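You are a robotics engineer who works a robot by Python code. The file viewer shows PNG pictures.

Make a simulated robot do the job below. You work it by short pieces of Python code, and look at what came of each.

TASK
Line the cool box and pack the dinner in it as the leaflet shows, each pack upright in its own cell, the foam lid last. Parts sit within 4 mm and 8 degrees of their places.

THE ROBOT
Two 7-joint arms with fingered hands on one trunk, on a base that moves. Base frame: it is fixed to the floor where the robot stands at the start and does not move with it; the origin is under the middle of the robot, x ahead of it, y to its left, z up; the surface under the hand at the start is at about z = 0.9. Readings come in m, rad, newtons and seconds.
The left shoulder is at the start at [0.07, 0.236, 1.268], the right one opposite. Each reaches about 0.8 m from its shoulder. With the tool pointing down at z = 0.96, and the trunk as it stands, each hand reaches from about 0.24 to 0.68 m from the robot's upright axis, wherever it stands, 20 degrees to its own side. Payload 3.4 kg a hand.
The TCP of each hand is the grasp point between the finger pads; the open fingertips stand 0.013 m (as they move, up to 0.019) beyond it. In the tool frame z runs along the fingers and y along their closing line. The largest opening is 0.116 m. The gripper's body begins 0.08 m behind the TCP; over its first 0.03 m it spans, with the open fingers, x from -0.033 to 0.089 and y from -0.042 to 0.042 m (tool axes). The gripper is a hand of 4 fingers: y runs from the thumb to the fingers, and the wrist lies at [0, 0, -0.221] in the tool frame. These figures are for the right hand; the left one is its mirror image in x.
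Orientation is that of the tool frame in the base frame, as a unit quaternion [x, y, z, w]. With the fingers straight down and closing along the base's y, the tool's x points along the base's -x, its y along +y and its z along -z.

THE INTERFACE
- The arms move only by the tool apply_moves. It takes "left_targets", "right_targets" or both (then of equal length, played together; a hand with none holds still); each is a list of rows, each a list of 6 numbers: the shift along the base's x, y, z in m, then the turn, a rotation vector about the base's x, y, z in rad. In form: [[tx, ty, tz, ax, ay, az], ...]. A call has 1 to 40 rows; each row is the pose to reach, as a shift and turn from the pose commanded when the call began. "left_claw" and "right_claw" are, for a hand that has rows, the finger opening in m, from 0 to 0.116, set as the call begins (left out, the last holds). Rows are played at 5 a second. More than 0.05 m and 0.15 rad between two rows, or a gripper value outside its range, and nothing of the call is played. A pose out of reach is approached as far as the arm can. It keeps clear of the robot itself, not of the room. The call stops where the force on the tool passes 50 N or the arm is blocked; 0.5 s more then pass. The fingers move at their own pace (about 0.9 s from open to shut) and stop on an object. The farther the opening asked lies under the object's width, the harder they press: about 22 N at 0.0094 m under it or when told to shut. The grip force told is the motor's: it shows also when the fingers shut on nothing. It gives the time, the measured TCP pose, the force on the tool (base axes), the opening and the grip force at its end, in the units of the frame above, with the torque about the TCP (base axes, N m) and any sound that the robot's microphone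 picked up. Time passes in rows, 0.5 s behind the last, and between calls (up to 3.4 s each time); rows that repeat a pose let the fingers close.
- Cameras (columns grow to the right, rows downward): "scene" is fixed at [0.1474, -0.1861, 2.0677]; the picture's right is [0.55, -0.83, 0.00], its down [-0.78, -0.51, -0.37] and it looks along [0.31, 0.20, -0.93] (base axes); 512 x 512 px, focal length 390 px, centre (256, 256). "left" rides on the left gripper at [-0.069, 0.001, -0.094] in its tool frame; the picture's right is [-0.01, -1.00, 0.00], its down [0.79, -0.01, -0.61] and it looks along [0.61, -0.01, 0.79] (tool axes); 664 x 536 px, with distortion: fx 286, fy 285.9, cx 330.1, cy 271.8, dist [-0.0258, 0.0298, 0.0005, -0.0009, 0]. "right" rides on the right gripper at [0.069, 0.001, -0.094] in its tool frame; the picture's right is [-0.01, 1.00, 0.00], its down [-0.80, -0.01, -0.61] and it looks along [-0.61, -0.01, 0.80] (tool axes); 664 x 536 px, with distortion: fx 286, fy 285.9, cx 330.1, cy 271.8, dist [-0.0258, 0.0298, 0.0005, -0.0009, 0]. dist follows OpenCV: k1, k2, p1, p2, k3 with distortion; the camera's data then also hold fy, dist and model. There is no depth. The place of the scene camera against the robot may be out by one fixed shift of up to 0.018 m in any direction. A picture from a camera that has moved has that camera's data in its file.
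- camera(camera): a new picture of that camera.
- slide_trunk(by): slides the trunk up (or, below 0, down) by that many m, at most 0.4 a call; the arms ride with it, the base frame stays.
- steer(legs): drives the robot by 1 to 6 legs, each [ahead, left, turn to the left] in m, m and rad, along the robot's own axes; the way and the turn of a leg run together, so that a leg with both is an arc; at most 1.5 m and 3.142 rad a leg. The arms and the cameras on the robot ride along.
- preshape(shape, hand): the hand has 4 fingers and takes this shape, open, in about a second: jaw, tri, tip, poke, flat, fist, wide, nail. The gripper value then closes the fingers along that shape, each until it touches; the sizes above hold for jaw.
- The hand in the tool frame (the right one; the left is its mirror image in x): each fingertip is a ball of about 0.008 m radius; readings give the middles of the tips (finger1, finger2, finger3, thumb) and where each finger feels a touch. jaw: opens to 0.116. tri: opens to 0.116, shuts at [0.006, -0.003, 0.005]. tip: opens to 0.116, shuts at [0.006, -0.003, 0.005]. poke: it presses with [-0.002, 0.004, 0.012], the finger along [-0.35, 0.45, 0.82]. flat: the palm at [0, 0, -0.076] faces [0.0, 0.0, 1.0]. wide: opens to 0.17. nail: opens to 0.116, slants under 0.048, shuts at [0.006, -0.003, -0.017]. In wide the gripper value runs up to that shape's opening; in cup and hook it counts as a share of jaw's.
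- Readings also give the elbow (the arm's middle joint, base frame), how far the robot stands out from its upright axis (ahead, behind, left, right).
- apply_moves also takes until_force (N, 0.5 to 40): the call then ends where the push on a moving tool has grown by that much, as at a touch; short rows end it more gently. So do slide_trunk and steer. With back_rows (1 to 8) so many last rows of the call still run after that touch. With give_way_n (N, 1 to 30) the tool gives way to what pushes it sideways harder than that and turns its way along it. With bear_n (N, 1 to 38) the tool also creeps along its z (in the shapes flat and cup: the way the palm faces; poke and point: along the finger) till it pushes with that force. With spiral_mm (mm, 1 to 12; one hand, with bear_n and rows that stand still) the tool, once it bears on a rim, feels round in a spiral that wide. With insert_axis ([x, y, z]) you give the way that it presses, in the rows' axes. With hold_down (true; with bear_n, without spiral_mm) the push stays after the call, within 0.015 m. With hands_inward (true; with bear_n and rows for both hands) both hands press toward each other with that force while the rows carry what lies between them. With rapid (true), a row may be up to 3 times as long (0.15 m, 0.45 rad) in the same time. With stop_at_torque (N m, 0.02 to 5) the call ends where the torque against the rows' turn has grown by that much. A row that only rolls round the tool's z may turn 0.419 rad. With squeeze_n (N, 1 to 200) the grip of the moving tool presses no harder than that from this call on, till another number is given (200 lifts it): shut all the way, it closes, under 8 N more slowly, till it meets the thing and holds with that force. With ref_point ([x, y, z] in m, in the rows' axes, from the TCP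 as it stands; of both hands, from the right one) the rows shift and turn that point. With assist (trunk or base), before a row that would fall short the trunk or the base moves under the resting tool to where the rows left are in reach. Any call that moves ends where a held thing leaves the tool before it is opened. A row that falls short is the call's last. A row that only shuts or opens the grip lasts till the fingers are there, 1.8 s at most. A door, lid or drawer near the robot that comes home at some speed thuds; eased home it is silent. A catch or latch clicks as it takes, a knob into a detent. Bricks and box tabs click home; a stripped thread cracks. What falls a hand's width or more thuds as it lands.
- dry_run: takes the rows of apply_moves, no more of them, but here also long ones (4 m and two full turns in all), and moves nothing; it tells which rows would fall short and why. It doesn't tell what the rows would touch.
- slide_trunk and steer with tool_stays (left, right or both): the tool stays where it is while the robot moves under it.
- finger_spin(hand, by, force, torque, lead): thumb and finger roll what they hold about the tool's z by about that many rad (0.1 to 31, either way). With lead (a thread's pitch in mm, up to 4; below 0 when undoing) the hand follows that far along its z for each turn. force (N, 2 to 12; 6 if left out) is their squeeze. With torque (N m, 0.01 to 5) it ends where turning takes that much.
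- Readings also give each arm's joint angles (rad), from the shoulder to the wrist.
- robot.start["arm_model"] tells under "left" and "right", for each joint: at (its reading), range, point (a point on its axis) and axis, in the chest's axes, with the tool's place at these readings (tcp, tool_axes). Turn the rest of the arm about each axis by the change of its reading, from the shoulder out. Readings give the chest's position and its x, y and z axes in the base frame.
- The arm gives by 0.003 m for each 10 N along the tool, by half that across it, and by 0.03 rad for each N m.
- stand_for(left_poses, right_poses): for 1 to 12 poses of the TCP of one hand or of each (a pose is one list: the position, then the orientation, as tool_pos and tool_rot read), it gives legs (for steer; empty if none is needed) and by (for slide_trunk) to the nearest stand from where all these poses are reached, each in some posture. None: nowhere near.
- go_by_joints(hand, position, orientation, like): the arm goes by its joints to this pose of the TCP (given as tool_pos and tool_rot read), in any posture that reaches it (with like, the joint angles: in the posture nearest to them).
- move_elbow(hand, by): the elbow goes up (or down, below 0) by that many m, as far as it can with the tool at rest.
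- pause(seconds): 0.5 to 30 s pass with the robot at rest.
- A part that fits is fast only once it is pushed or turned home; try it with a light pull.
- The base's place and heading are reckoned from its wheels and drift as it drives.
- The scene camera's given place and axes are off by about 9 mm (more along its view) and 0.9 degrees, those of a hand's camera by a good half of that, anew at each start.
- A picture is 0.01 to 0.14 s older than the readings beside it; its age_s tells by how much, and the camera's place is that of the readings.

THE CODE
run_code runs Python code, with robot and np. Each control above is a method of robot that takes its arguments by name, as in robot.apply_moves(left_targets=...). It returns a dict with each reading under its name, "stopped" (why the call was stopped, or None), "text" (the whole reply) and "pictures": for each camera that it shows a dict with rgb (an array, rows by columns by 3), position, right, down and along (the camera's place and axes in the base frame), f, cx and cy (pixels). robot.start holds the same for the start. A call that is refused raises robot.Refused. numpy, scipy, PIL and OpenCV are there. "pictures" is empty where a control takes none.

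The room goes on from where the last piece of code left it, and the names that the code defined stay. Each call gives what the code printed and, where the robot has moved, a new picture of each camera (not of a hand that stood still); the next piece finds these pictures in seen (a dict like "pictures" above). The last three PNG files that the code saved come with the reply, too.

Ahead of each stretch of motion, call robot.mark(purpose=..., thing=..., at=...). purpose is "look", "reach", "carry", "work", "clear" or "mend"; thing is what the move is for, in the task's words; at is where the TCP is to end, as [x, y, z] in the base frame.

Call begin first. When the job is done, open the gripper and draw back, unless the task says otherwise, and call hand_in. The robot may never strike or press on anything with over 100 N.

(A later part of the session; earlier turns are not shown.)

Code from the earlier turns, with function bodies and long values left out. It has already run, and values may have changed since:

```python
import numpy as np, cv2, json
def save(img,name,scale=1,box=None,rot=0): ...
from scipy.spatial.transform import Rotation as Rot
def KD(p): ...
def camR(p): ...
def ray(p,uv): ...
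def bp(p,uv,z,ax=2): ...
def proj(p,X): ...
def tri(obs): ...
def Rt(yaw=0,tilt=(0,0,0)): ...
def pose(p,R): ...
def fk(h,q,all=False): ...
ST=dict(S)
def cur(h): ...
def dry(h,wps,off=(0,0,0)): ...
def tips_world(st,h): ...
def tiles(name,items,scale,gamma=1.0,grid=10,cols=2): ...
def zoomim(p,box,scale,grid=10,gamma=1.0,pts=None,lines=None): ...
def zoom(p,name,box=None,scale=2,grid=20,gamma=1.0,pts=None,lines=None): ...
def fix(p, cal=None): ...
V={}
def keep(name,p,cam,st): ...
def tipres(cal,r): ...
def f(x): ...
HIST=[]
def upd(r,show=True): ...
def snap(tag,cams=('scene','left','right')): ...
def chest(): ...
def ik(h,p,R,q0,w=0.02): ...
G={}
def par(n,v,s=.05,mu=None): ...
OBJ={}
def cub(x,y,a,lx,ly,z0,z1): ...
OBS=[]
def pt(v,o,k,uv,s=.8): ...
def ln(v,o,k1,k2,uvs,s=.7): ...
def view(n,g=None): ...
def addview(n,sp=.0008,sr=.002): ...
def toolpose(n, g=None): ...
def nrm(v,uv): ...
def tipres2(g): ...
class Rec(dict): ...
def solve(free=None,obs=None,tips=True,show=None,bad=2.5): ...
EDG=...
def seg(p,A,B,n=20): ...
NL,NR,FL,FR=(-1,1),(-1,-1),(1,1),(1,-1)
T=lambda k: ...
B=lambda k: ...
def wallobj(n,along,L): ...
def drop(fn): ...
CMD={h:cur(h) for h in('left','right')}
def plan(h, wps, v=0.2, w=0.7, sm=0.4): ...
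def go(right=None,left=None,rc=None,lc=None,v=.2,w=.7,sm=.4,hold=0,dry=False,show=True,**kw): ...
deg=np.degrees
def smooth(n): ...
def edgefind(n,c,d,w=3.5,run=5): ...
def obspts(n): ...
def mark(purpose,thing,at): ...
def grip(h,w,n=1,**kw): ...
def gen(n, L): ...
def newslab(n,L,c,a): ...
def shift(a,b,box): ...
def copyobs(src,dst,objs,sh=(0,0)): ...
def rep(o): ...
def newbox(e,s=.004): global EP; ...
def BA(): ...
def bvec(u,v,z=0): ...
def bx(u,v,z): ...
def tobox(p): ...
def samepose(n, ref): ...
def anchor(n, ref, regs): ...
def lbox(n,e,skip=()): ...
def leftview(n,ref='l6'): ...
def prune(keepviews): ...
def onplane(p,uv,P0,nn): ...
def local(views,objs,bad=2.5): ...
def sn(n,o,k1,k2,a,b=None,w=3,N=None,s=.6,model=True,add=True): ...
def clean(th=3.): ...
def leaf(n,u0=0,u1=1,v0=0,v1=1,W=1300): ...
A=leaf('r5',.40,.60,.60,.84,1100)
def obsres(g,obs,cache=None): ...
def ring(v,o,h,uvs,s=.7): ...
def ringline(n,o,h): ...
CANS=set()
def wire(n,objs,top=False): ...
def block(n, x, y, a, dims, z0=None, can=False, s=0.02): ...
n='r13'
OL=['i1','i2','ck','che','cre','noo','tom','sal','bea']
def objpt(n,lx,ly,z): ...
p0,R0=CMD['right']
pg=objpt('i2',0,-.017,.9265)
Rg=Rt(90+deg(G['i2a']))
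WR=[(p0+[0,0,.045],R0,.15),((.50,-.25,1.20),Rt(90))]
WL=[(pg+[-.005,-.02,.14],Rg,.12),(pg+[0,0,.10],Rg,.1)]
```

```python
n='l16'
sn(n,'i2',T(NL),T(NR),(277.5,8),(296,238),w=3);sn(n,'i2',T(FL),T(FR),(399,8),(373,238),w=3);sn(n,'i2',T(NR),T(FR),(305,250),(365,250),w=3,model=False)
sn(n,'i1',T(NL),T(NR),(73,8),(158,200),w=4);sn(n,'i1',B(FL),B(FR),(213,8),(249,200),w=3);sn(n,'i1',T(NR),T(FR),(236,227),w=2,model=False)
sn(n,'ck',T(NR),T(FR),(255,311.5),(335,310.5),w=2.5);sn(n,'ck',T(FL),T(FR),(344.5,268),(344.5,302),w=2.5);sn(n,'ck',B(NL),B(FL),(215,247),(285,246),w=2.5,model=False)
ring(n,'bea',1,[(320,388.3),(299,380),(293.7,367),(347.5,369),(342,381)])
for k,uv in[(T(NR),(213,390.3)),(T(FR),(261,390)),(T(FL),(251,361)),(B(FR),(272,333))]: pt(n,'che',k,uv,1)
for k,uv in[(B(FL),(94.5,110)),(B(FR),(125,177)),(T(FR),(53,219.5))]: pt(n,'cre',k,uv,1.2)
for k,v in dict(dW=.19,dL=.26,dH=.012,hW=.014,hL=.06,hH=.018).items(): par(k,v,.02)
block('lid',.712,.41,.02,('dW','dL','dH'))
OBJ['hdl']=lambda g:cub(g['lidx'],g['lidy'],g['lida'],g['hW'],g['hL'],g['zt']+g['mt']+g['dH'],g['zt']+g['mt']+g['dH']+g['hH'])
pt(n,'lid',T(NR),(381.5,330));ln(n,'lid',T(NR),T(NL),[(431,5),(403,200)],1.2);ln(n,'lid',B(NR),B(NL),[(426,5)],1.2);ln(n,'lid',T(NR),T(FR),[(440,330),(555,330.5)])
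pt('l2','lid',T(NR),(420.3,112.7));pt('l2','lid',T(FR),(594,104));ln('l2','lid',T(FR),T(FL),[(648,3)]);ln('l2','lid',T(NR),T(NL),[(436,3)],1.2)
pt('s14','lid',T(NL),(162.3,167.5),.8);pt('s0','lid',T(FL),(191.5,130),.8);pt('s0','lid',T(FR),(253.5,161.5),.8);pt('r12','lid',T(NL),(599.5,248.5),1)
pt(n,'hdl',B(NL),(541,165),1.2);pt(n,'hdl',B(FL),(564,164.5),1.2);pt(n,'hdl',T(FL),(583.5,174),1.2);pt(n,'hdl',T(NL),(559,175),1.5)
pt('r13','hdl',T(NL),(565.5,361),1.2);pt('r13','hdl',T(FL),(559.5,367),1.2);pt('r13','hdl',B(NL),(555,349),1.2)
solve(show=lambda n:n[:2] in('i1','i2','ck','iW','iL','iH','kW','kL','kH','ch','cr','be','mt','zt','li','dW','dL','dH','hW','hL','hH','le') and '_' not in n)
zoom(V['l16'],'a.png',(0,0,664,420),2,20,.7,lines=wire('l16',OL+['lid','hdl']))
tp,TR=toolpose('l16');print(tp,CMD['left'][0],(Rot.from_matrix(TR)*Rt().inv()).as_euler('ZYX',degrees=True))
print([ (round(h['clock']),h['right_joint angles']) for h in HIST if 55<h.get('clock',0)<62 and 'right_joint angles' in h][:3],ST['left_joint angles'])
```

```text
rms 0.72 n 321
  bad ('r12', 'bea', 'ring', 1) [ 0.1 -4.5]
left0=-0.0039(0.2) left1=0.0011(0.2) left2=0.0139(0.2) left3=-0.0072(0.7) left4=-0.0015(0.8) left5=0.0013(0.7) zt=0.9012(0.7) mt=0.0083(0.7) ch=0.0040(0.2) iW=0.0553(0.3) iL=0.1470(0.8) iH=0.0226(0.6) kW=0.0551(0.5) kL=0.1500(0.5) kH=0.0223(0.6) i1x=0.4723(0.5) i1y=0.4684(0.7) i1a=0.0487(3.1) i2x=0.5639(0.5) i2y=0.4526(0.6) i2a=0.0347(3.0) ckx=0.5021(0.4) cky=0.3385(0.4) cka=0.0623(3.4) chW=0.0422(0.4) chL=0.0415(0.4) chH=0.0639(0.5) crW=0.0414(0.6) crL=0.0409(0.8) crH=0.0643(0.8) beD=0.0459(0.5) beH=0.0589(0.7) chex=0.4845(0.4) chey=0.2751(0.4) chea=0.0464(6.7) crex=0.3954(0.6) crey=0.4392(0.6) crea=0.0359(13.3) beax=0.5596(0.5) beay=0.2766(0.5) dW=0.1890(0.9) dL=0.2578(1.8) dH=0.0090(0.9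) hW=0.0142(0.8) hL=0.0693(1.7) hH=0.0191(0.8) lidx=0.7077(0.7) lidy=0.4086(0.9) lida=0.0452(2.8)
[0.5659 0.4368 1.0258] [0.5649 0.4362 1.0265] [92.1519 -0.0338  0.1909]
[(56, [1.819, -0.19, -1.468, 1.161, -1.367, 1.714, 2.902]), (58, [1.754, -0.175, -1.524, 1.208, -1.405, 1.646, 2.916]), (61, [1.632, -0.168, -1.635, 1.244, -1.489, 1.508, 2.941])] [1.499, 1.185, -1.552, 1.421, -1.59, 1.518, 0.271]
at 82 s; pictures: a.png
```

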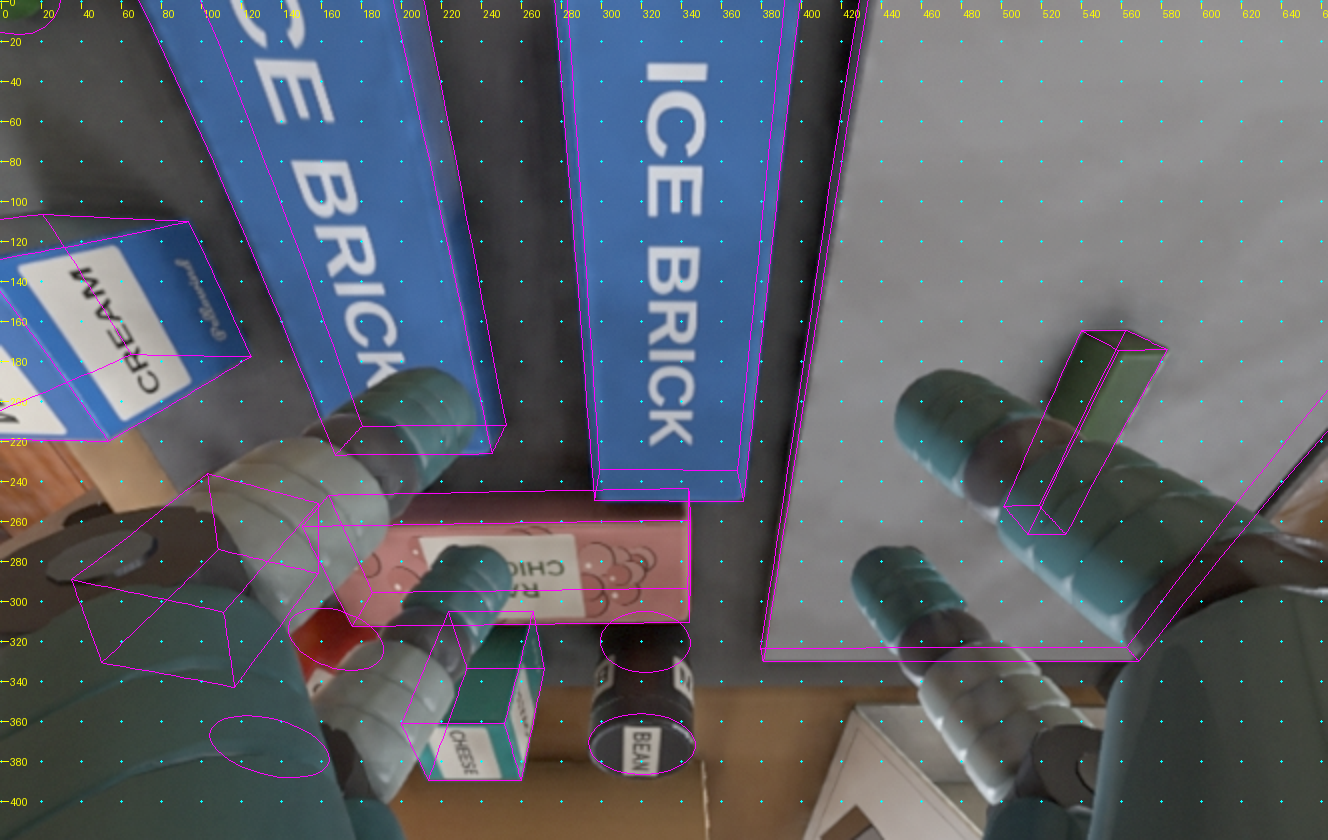

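```python
drop(lambda o:o[0]=='r12' and o[1]=='bea' and o[3]==1)
CMD['left']=(CMD['left'][0]+[.0008,.0005,-.0006],CMD['left'][1])
pg=objpt('i2',-.0005,-.017,.9285);Rg=Rt(90+deg(G['i2a']))
Rb=Rt(deg(BA()));ph=bx(-.017,-.045,1.075)
W=[(pg+[0,0,.05],Rg,.12),(pg+[-.02,-.07,.155],Rt(70),.2),(bx(-.017,.1,1.095),Rt(20),.22),(ph,Rb,.15)]
go(left=[(pg,Rg)]+W+[(bx(-.017,-.05,.936),Rb)],dry=True)
mark('reach','ice brick',pg)
go(left=[(pg+[0,0,.03],Rg,.12),(pg,Rg,.06)],lc=.063)
r=grip('left',0.,squeeze_n=15)
if .045<r['left_opening']<.06:
    mark('carry','ice brick',bx(-.017,-.0495,.937))
    go(left=W,right=[(CMD['right'][0],CMD['right'][1])],rc=.116)
    snap('17')
    block('b1',*(CMD['left'][0]+bvec(.017,0))[:2],BA(),('iL','iW','iH'),z0=CMD['left'][0][2]-.019,s=.005)
    zoom(V['l17'],'a.png',None,2,20,.7,lines=wire('l17',['box6','b1'],True))
    zoom(V['r17'],'b.png',(200,180,470,440),4,10,.7,lines=wire('r17',['box6','b1'],True))
```

```text
25 every row is in reach
t=84.0 stopped=None
 l pos [0.5633 0.4356 0.9293] ypr [91.9  0.2  0. ] F [0.8, -0.6, -0.3] M [-0.01, -0.01, -0.01] open 0.0622 grip 0.0
 r pos [ 0.5003 -0.2512  1.2004] ypr [89.7 -0.2  0.2] F [-0.3, -0.5, -0.4] M [0.01, -0.01, 0.02] open 0.0275 grip 0.0
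  l meas-cmd mm [-0.7 -0.   0.8] deg [-0.16 -0.   -0.04]
t=85.3 stopped=None
 l pos [0.5633 0.4356 0.9291] ypr [91.9  0.2  0. ] F [0.1, 0.5, -0.7] M [-0.01, 0.02, 0.06] open 0.0488 grip 15.2
 r pos [ 0.5004 -0.2511  1.2004] ypr [89.7 -0.2  0.2] F [-0.4, -0.6, 0.3] M [-0.03, 0.0, 0.01] open 0.0275 grip 0.1
  > left_mean force: [-0.11, -0.16, -0.03]
  > left_touch: [[-0.0183, 0.0273, 0.0039], [0.0147, 0.0305, 0.0096], [0.0183, -0.0235, 0.0048], [-0.0191, -0.0295, 0.0039]]
  > right_mean force: [-0.05, -0.03, -0.07]
t=90.5 stopped=None
 l pos [ 0.4929 -0.03    1.0763] ypr [2.9 0.1 0.2] F [0.6, -1.1, -2.6] M [0.0, 0.09, 0.0] open 0.0492 grip 14.8
 r pos [ 0.5003 -0.2516  1.2006] ypr [89.7 -0.2  0.1] F [0.1, 0.8, 0.5] M [0.02, -0.03, 0.0] open 0.1151 grip 0.0
  > left_touch: [[-0.0186, 0.0279, 0.0037], [0.0149, 0.0312, 0.0108], [0.0185, -0.0258, 0.0038], [-0.0195, -0.0291, 0.0039]]
  r meas-cmd mm [ 0.3 -1.6  0.6] deg [ 0.24  0.08 -0.32]
  l meas-cmd mm [ 0.2 -0.6  1.3] deg [0.23 0.12 0.15]
at 91 s; pictures: scene, right, left, a.png, b.png
```

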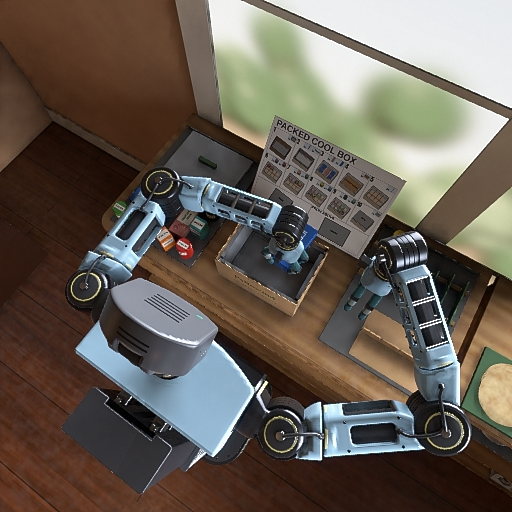

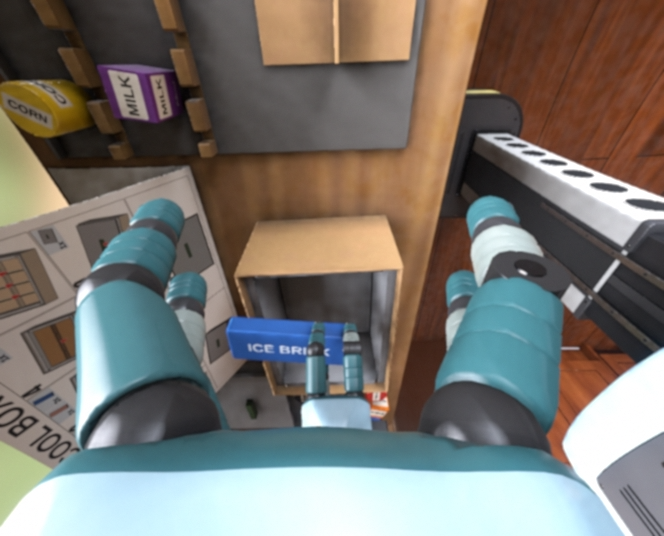

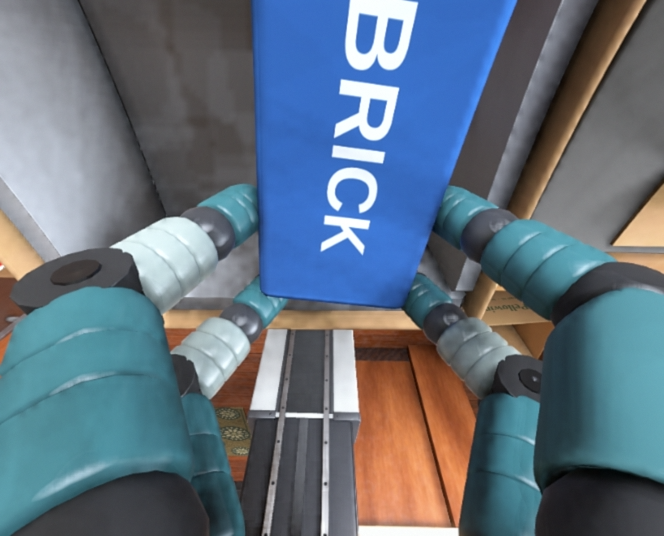

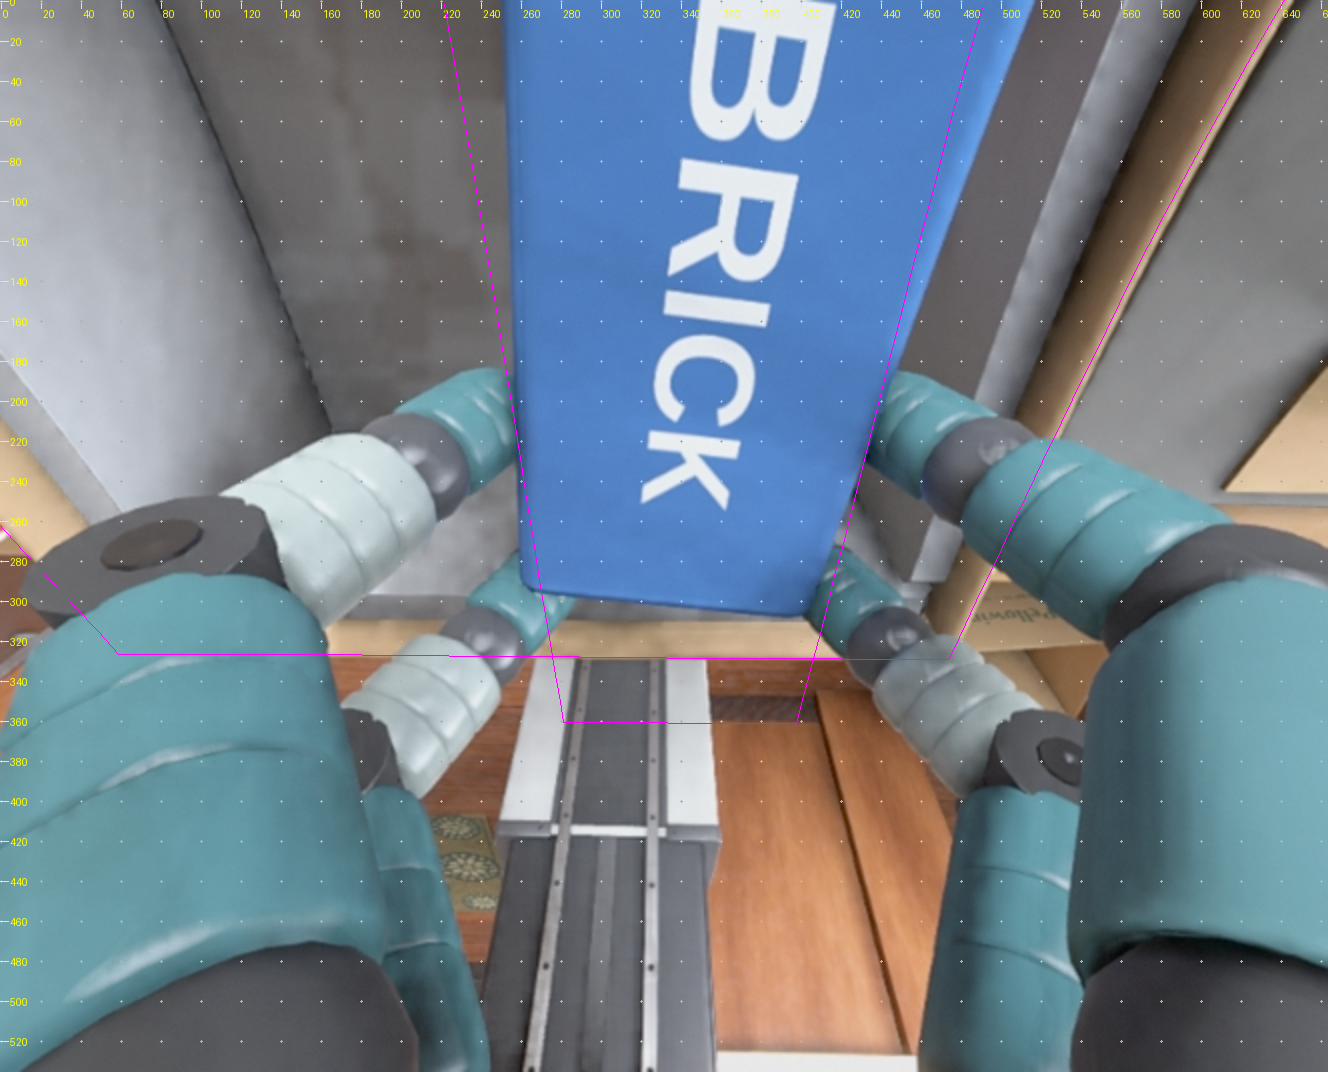

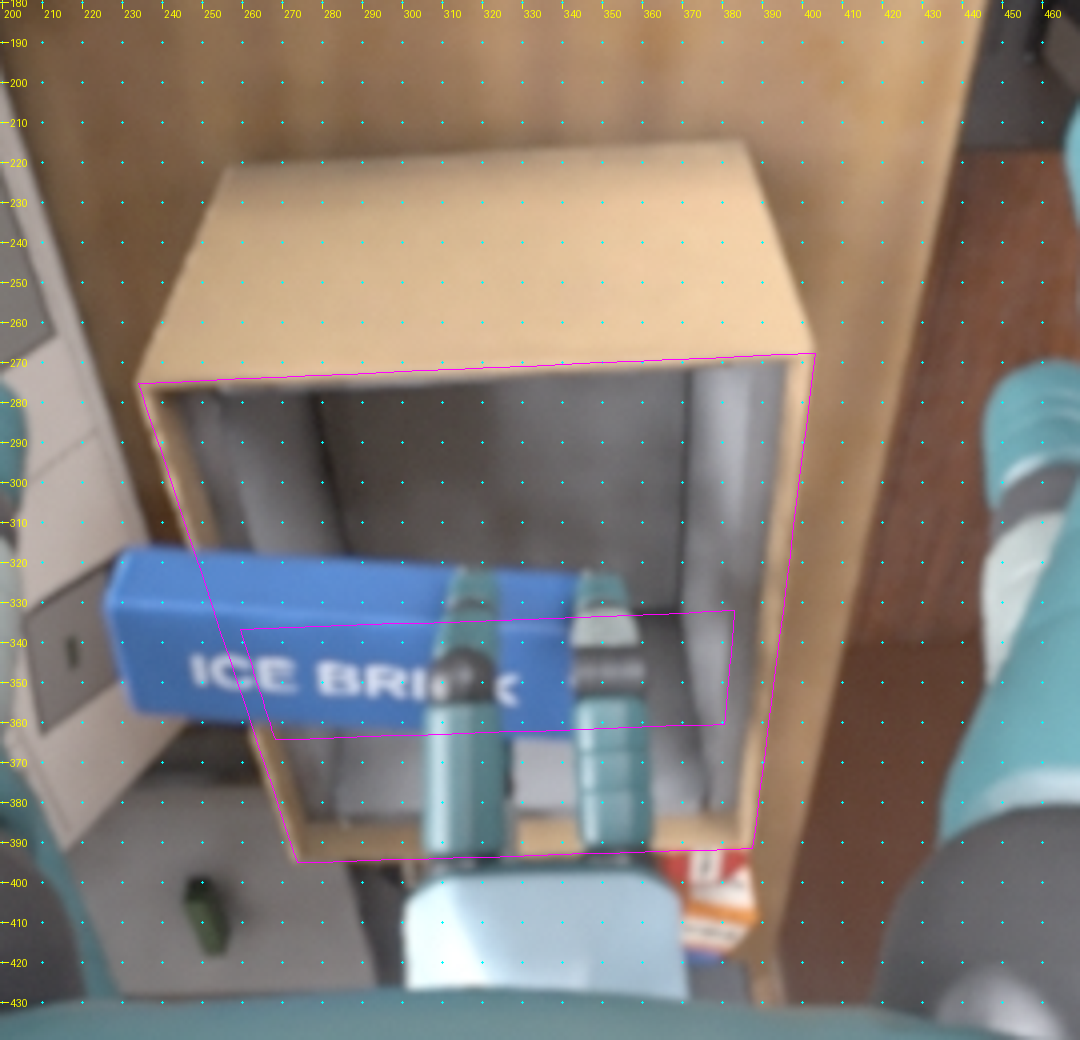

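```python
snap('18')
print(ST['left_tool_pos'],ST['left_opening'],ST['left_fingertips'],ST.get('left_touch'),ST['left_joint angles'])
def free(n,dims,c,a,s=.02):
    # block with free pitch and roll; x,y,z is its middle
    for k,v in zip('xyz',c): par(n+k,v,s)
    par(n+'a',a,.2);par(n+'p',0,.1);par(n+'r',0,.1)
    def F(g):
        R=Rot.from_euler('ZYX',[g[n+'a'],g[n+'p'],g[n+'r']]).as_matrix();c=np.array([g[n+'x'],g[n+'y'],g[n+'z']]);d=np.array([g[k] for k in dims])
        return lambda k:c+R@(d*np.array([k[0]/2,k[1]/2,k[2]-.5]))
    OBJ[n]=F
free('b1',('iL','iW','iH'),CMD['left'][0]+bvec(.055,-.007,-.008),BA()-.14)
zoom(V['s18'],'a.png',(90,130,260,290),6,10,.7)
zoom(V['l18'],'b.png',(150,0,664,340),2.5,10,.7,lines=wire('l18',['b1'],True))
zoom(V['r18'],'c.png',(210,200,420,440),5,10,.7,lines=wire('r18',['b1']))
```

```text
[0.4929, -0.03, 1.0763] 0.0492 [[-0.0187, 0.0329, 0.0049], [0.0191, 0.0291, 0.0036], [0.0185, -0.0292, 0.0039], [-0.0186, -0.0343, 0.0035]] [[-0.0186, 0.0279, 0.0037], [0.0149, 0.0312, 0.0108], [0.0185, -0.0258, 0.0038], [-0.0195, -0.0291, 0.0039]] [1.592, 0.206, -1.525, 1.59, -1.552, 1.621, -0.138]
at 91 s; pictures: a.png, b.png, c.png
```

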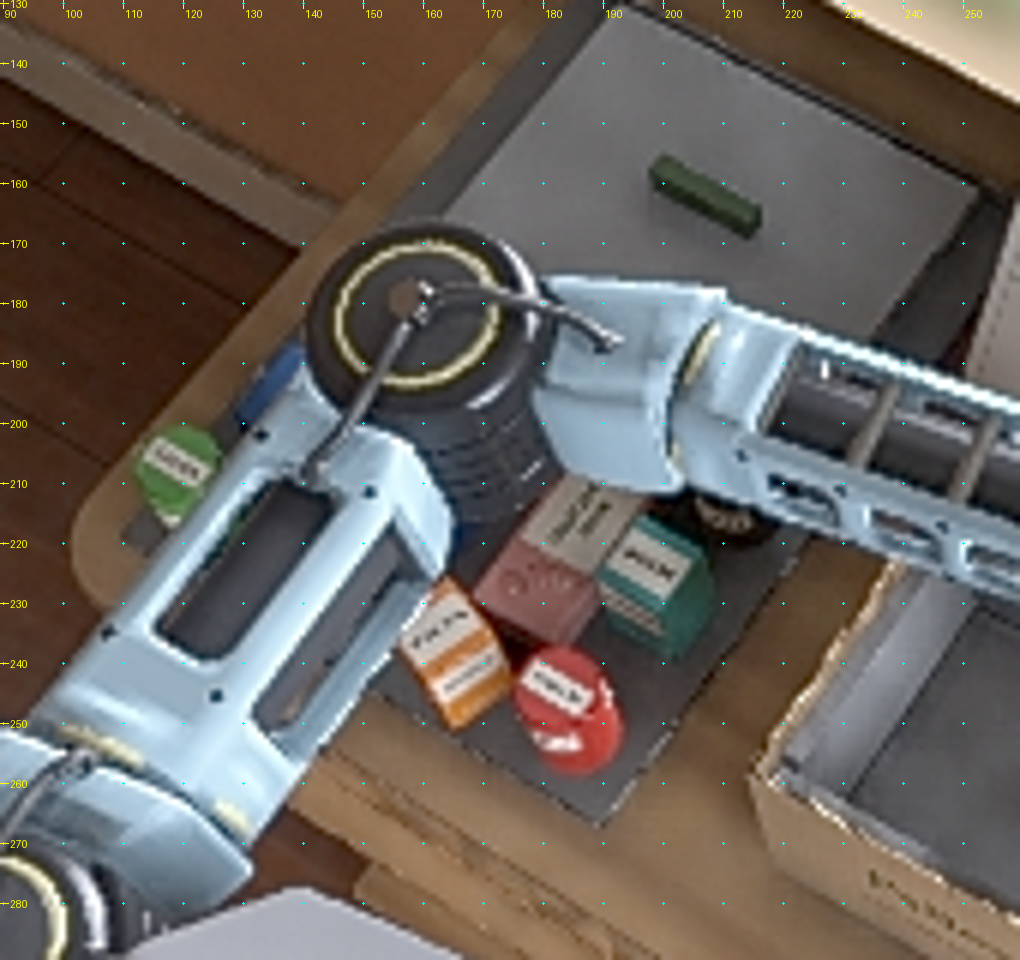

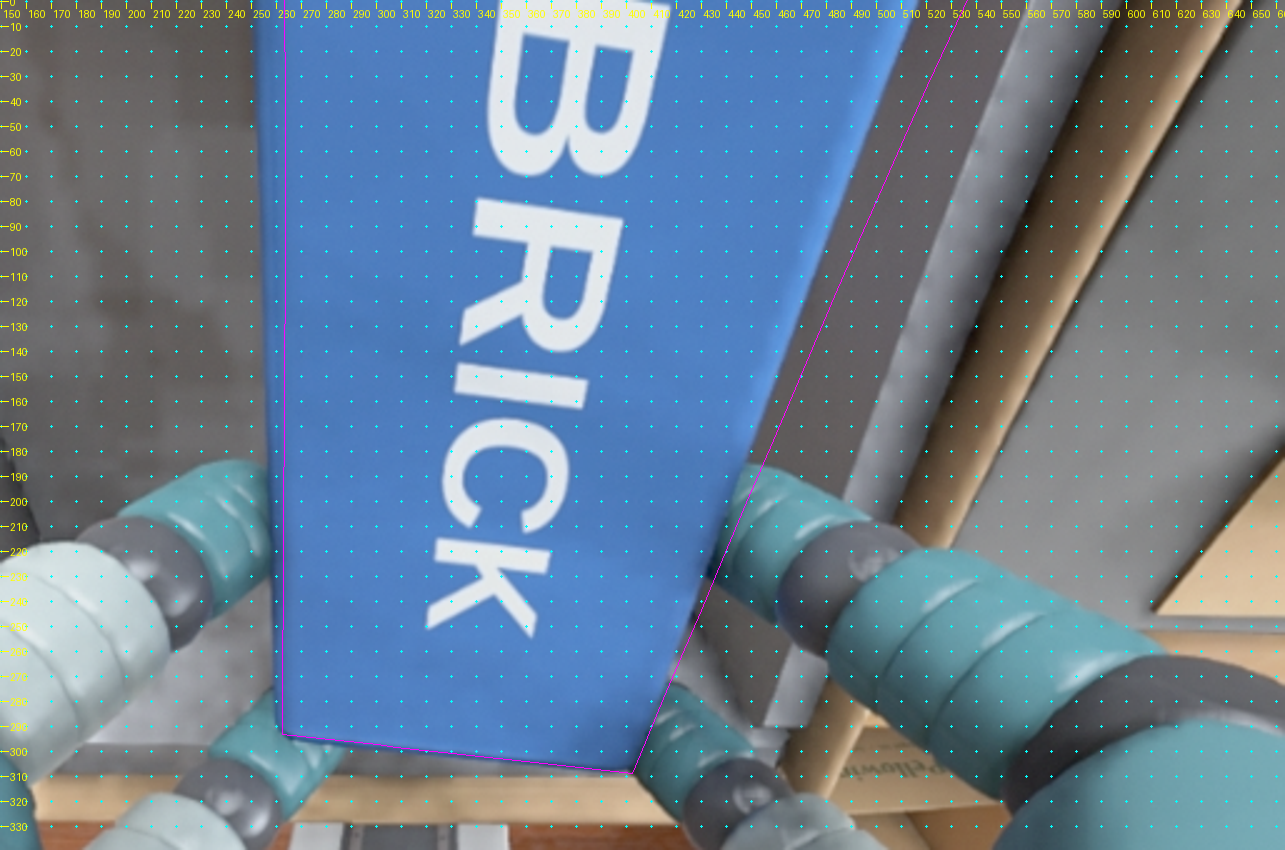

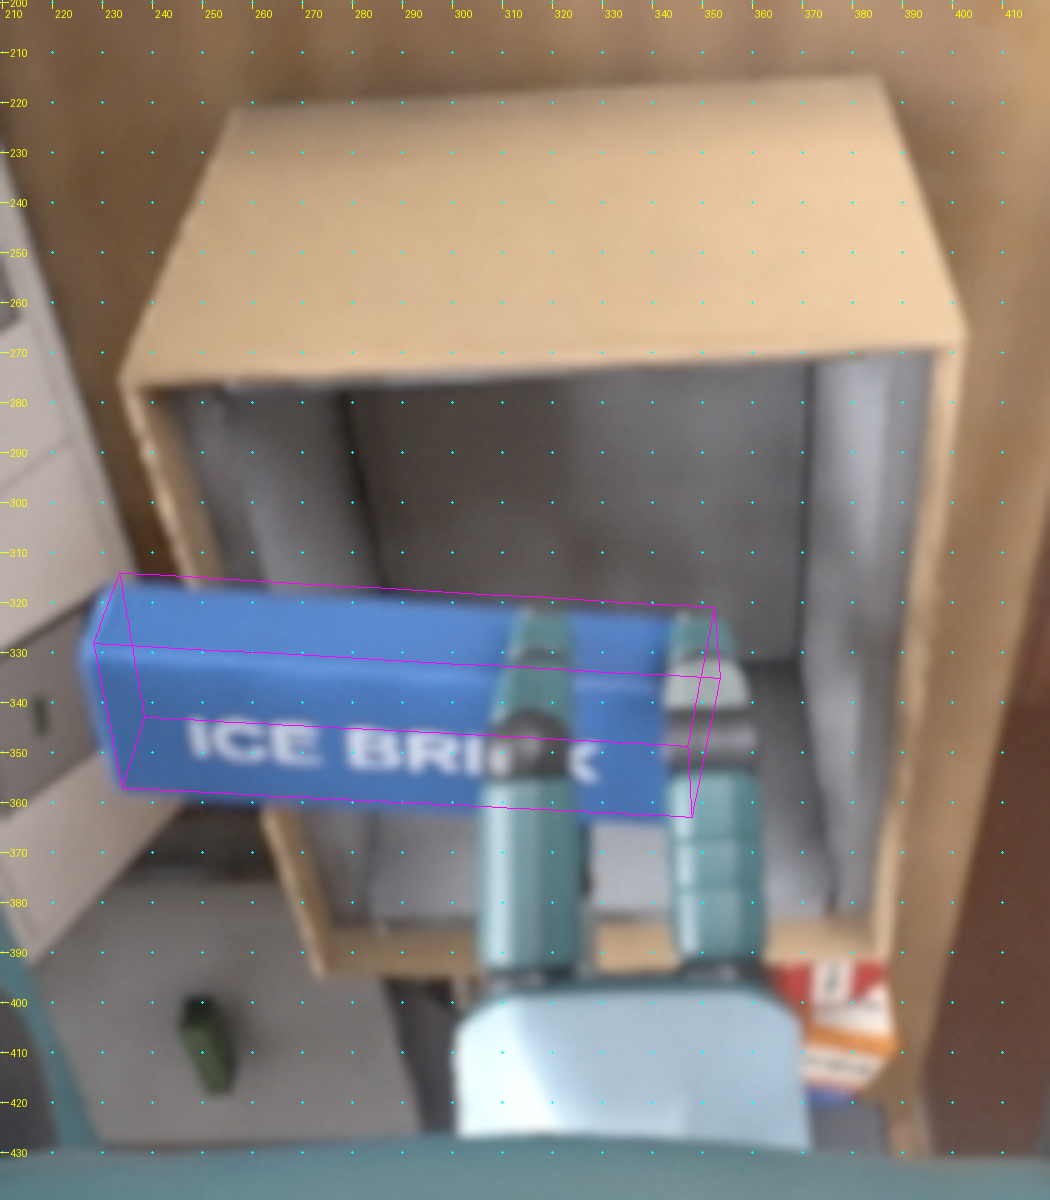

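```python
n='l18'
sn(n,'b1',T(NL),T(FL),(251,8),(258.5,270),model=False,w=2.5);sn(n,'b1',T(NR),T(FR),(514,8),(421,262),model=False,w=2.5);sn(n,'b1',T(NL),T(NR),(295,298),(390,306),model=False,w=2.5)
sn(n,'box6',T(NL),T(NR),(272,328),(410,329),w=3);sn(n,'box6',T(NR),T(FR),(643,8),(535,205),w=4);sn(n,'flo6',T(NL),T(FL),(80,8),(160,195),w=4);sn(n,'inn6',T(NR),T(FR),(628,8),(526,205),w=4)
def rbox(n,o='box6'):
    for k,uv in[(B(FR),(256.3,221)),(B(NR),(385.7,214.3)),(T(FR),(233.3,275.3)),(T(NR),(403.3,267.3)),(T(FL),(273,395.3)),(T(NL),(388,391.5))]: pt(n,o,k,uv,.9)
rbox('r18');n='r18'
ln(n,'b1',B(NR),B(FR),[(240,316.3),(305,321)]);ln(n,'b1',T(NL),T(FL),[(240,358.3),(300,362)]);ln(n,'b1',T(FL),T(FR),[(226.5,335),(231.5,353)])
local(['l18','r18'],['b1'])
def inhand(o,n):
    tp,TR=toolpose(n);R=Rot.from_euler('ZYX',[G[o+'a'],G[o+'p'],G[o+'r']]);c=np.array([G[o+k] for k in 'xyz'])
    print('tool',tp,'cmd',CMD[V[n]['cam']][0],'in hand',np.round(TR.T@(c-tp)*1000,1),'obj in box',np.round(tobox(c)*1000,1),'ypr',np.round(deg([G[o+'a']-BA(),G[o+'p'],G[o+'r']]),2))
    return c,R
c,R=inhand('b1','l18')
def placing(h,c,R,c2,R2):
    # hand pose that brings the held thing from (c,R) to (c2,R2)
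    p0,R0=CMD[h];D=R2*R.inv();return np.array(c2)+D.apply(p0-c),D*R0
pd,Rd=placing('left',c,R,(.557,.465,.9205),Rot.from_euler('z',np.pi/2+.04));print(pd,(Rd*Rt().inv()).as_euler('ZYX',degrees=True))
```

```text
rms 0.83 n 18
b1x=0.5501(0.5) b1y=-0.0302(0.3) b1a=-0.0702(3.1) b1z=1.0657(0.3) b1p=0.0377(6.7) b1r=0.0017(12.3)
tool [ 0.4933 -0.0279  1.0754] cmd [ 0.4927 -0.0294  1.075 ] in hand [-56.6  -5.2   9.7] obj in box [  40.3  -48.5 1065.7] ypr [-6.74  2.16  0.1 ]
[0.5625 0.4075 0.9277] [99.0366 -2.1318 -0.351 ]
at 91 s; pictures: none, as the robot has not moved
```

```python
PICS={}
def keepr(r,tag):
    for c_,p_ in r.get('pictures',{}).items(): keep(c_[0]+tag,p_,c_,ST)
pd,Rd=placing('left',c,R,(.557,.465,.9213),Rot.from_euler('z',np.pi/2+.04))
mark('mend','ice brick',pd)
r=go(left=[(bx(-.02,.12,1.085),Rt(30),.2),(pd+[-.01,-.05,.15],Rt(85),.2),(pd+[0,0,.09],Rd,.18),(pd+[0,0,.015],Rd,.12),(pd,Rd,.03)])
grip('left',.066)
pg=np.array([.557+.017*np.sin(.04),.465-.017,.928]);Rg=Rt(90+deg(.04))
mark('mend','ice brick',pg)
r=go(left=[(pg,Rg,.06)])
snap('19',('scene','left'))
G['i2x'],G['i2y'],G['i2a']
block('i3',.557,.465,.04,('iW','iL','iH'),s=.005)
zoom(V['l19'],'a.png',None,2,20,.7,lines=wire('l19',['i3','i1','ck','lid'],True))
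```

```text
t=95.8 stopped=None
 l pos [0.5632 0.4085 0.9303] ypr [98.9 -2.  -0.2] F [-0.6, 1.1, -1.4] M [-0.03, 0.01, -0.01] open 0.0492 grip 15.0
 r pos [ 0.4999 -0.248   1.2016] ypr [89.7 -0.2  0.2] F [0.4, -0.2, 0.4] M [-0.02, -0.01, -0.02] open 0.1151 grip 0.0
  > left_touch: [[-0.0175, 0.0277, 0.0039], [0.0136, 0.031, 0.0107], [0.0179, -0.0249, 0.0033], [-0.0196, -0.0295, 0.0036]]
  l meas-cmd mm [0.7 1.  1.8] deg [-0.13  0.09 -0.11]
t=97.1 stopped=None
 l pos [0.5617 0.407  0.9287] ypr [98.9 -2.  -0.2] F [0.0, 0.1, 0.2] M [0.0, 0.01, 0.0] open 0.0664 grip 0.1
 r pos [ 0.4999 -0.2483  1.2015] ypr [89.7 -0.2  0.2] F [0.2, 0.2, 0.1] M [-0.02, 0.01, -0.01] open 0.1151 grip 0.0
  > left_mean force: [0.05, -0.14, -0.47]
  > right_mean force: [-0.12, 0.03, 0.0]
t=98.8 stopped=None
 l pos [0.5585 0.4478 0.929 ] ypr [92.1  0.2  0. ] F [0.0, 0.4, -0.7] M [0.02, -0.04, 0.0] open 0.0663 grip 0.1
 r pos [ 0.4998 -0.2482  1.2016] ypr [89.7 -0.2  0.2] F [1.3, -0.1, 0.0] M [-0.02, 0.02, -0.01] open 0.1151 grip 0.1
  l meas-cmd mm [ 0.8 -0.2  1. ] deg [-0.16 -0.   -0.19]
at 99 s; pictures: scene, left, a.png
```

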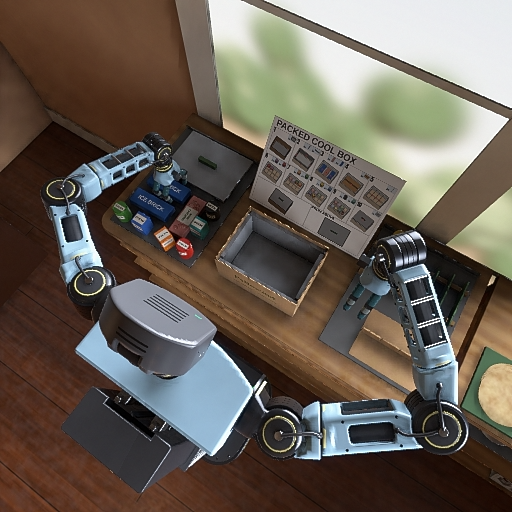

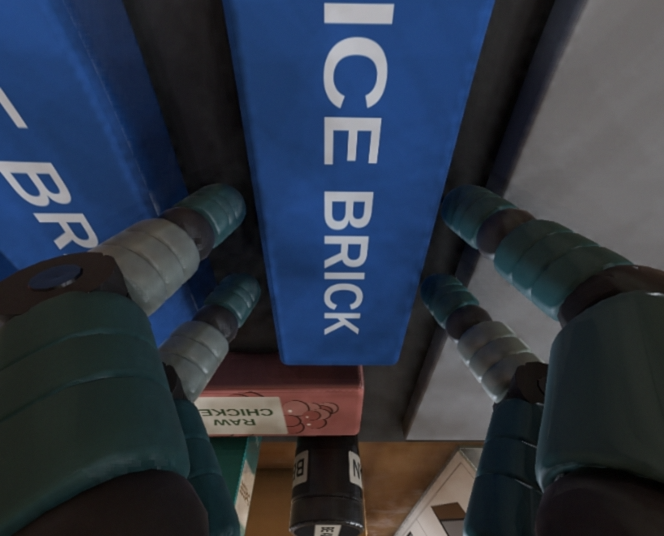

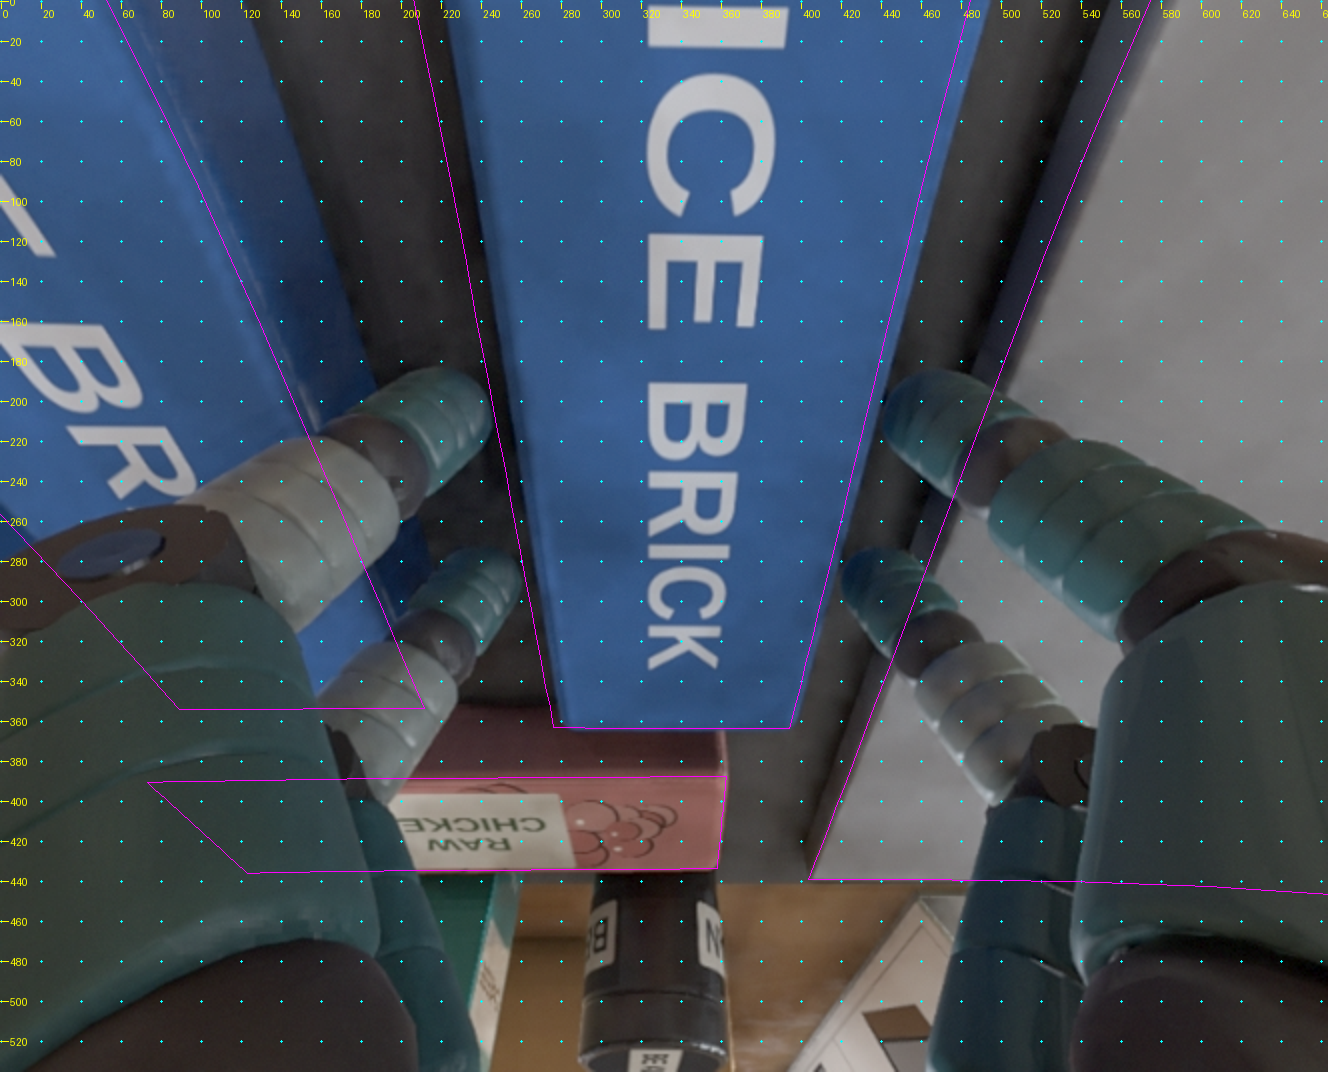

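```python
def even(h,width,tol=.0025):
    t=ST.get(h+'_touch')
    if not t or len(t)<4 or any(x is None for x in t): print('touch missing',t);return False
    t=np.array(t,float);ok=abs(t[0,1]-t[1,1])<tol and abs(t[2,1]-t[3,1])<tol and abs((t[0,1]+t[1,1]-t[2,1]-t[3,1])/2-width)<.004
    print('even grip:',ok);return ok
r=grip('left',0.,squeeze_n=15);snap('20',('left',))
ok=even('left',.056);print(shift('l19','l20',(290,180,400,375)))
if ok:
    p0,R0=CMD['left'];Rb=Rt(deg(BA()));ph=bx(-.017,-.0485,1.07)
    mark('carry','ice brick',bx(-.017,-.0495,.937))
    go(left=[(p0+[0,0,.05],R0,.12),(p0+[-.02,-.07,.155],Rt(70),.2),(bx(-.017,.1,1.09),Rt(20),.22),(ph,Rb,.15)])
    snap('21')
    free('b1',('iL','iW','iH'),CMD['left'][0]+bvec(.017,0,-.007),BA(),s=.005);drop(lambda o:o[1]=='b1')
    zoom(V['l21'],'a.png',None,2,20,.7,lines=wire('l21',['box6','b1'],True))
    zoom(V['r21'],'b.png',(210,200,420,440),5,10,.7,lines=wire('r21',['b1']))
```

```text
t=100.0 stopped=None
 l pos [0.5585 0.4479 0.9286] ypr [92.1  0.2  0.2] F [-0.2, 0.9, 1.3] M [-0.03, 0.06, -0.02] open 0.0509 grip 14.7
 r pos [ 0.4999 -0.248   1.2016] ypr [89.7 -0.2  0.2] F [0.3, 0.1, 0.4] M [0.02, 0.01, 0.01] open 0.1151 grip 0.0
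  > left_mean force: [0.0, -0.1, 0.06]
  > left_touch: [[-0.0196, 0.0284, 0.0052], [0.019, 0.0285, 0.0042], [0.0183, -0.0289, 0.0038], [-0.0191, -0.0282, 0.0039]]
  > right_mean force: [0.07, 0.0, 0.03]
even grip: True
(array([-0.9183,  1.0394], dtype=float32), 0.957442611807531)
t=105.1 stopped=None
 l pos [ 0.4915 -0.0342  1.0706] ypr [2.9 0.1 0.1] F [-0.7, -0.5, -1.3] M [0.02, 0.02, -0.04] open 0.0504 grip 15.1
 r pos [ 0.4997 -0.2514  1.2002] ypr [89.7 -0.2  0.1] F [0.0, 0.1, -0.6] M [0.01, 0.02, -0.03] open 0.1151 grip 0.0
  > left_touch: [[-0.0188, 0.0282, 0.0054], [0.0196, 0.0285, 0.0043], [0.0185, -0.0272, 0.0042], [-0.0179, -0.0281, 0.0043]]
  l meas-cmd mm [-1.4 -1.3  0.6] deg [0.11 0.12 0.15]
at 105 s; pictures: scene, left, a.png, b.png
```

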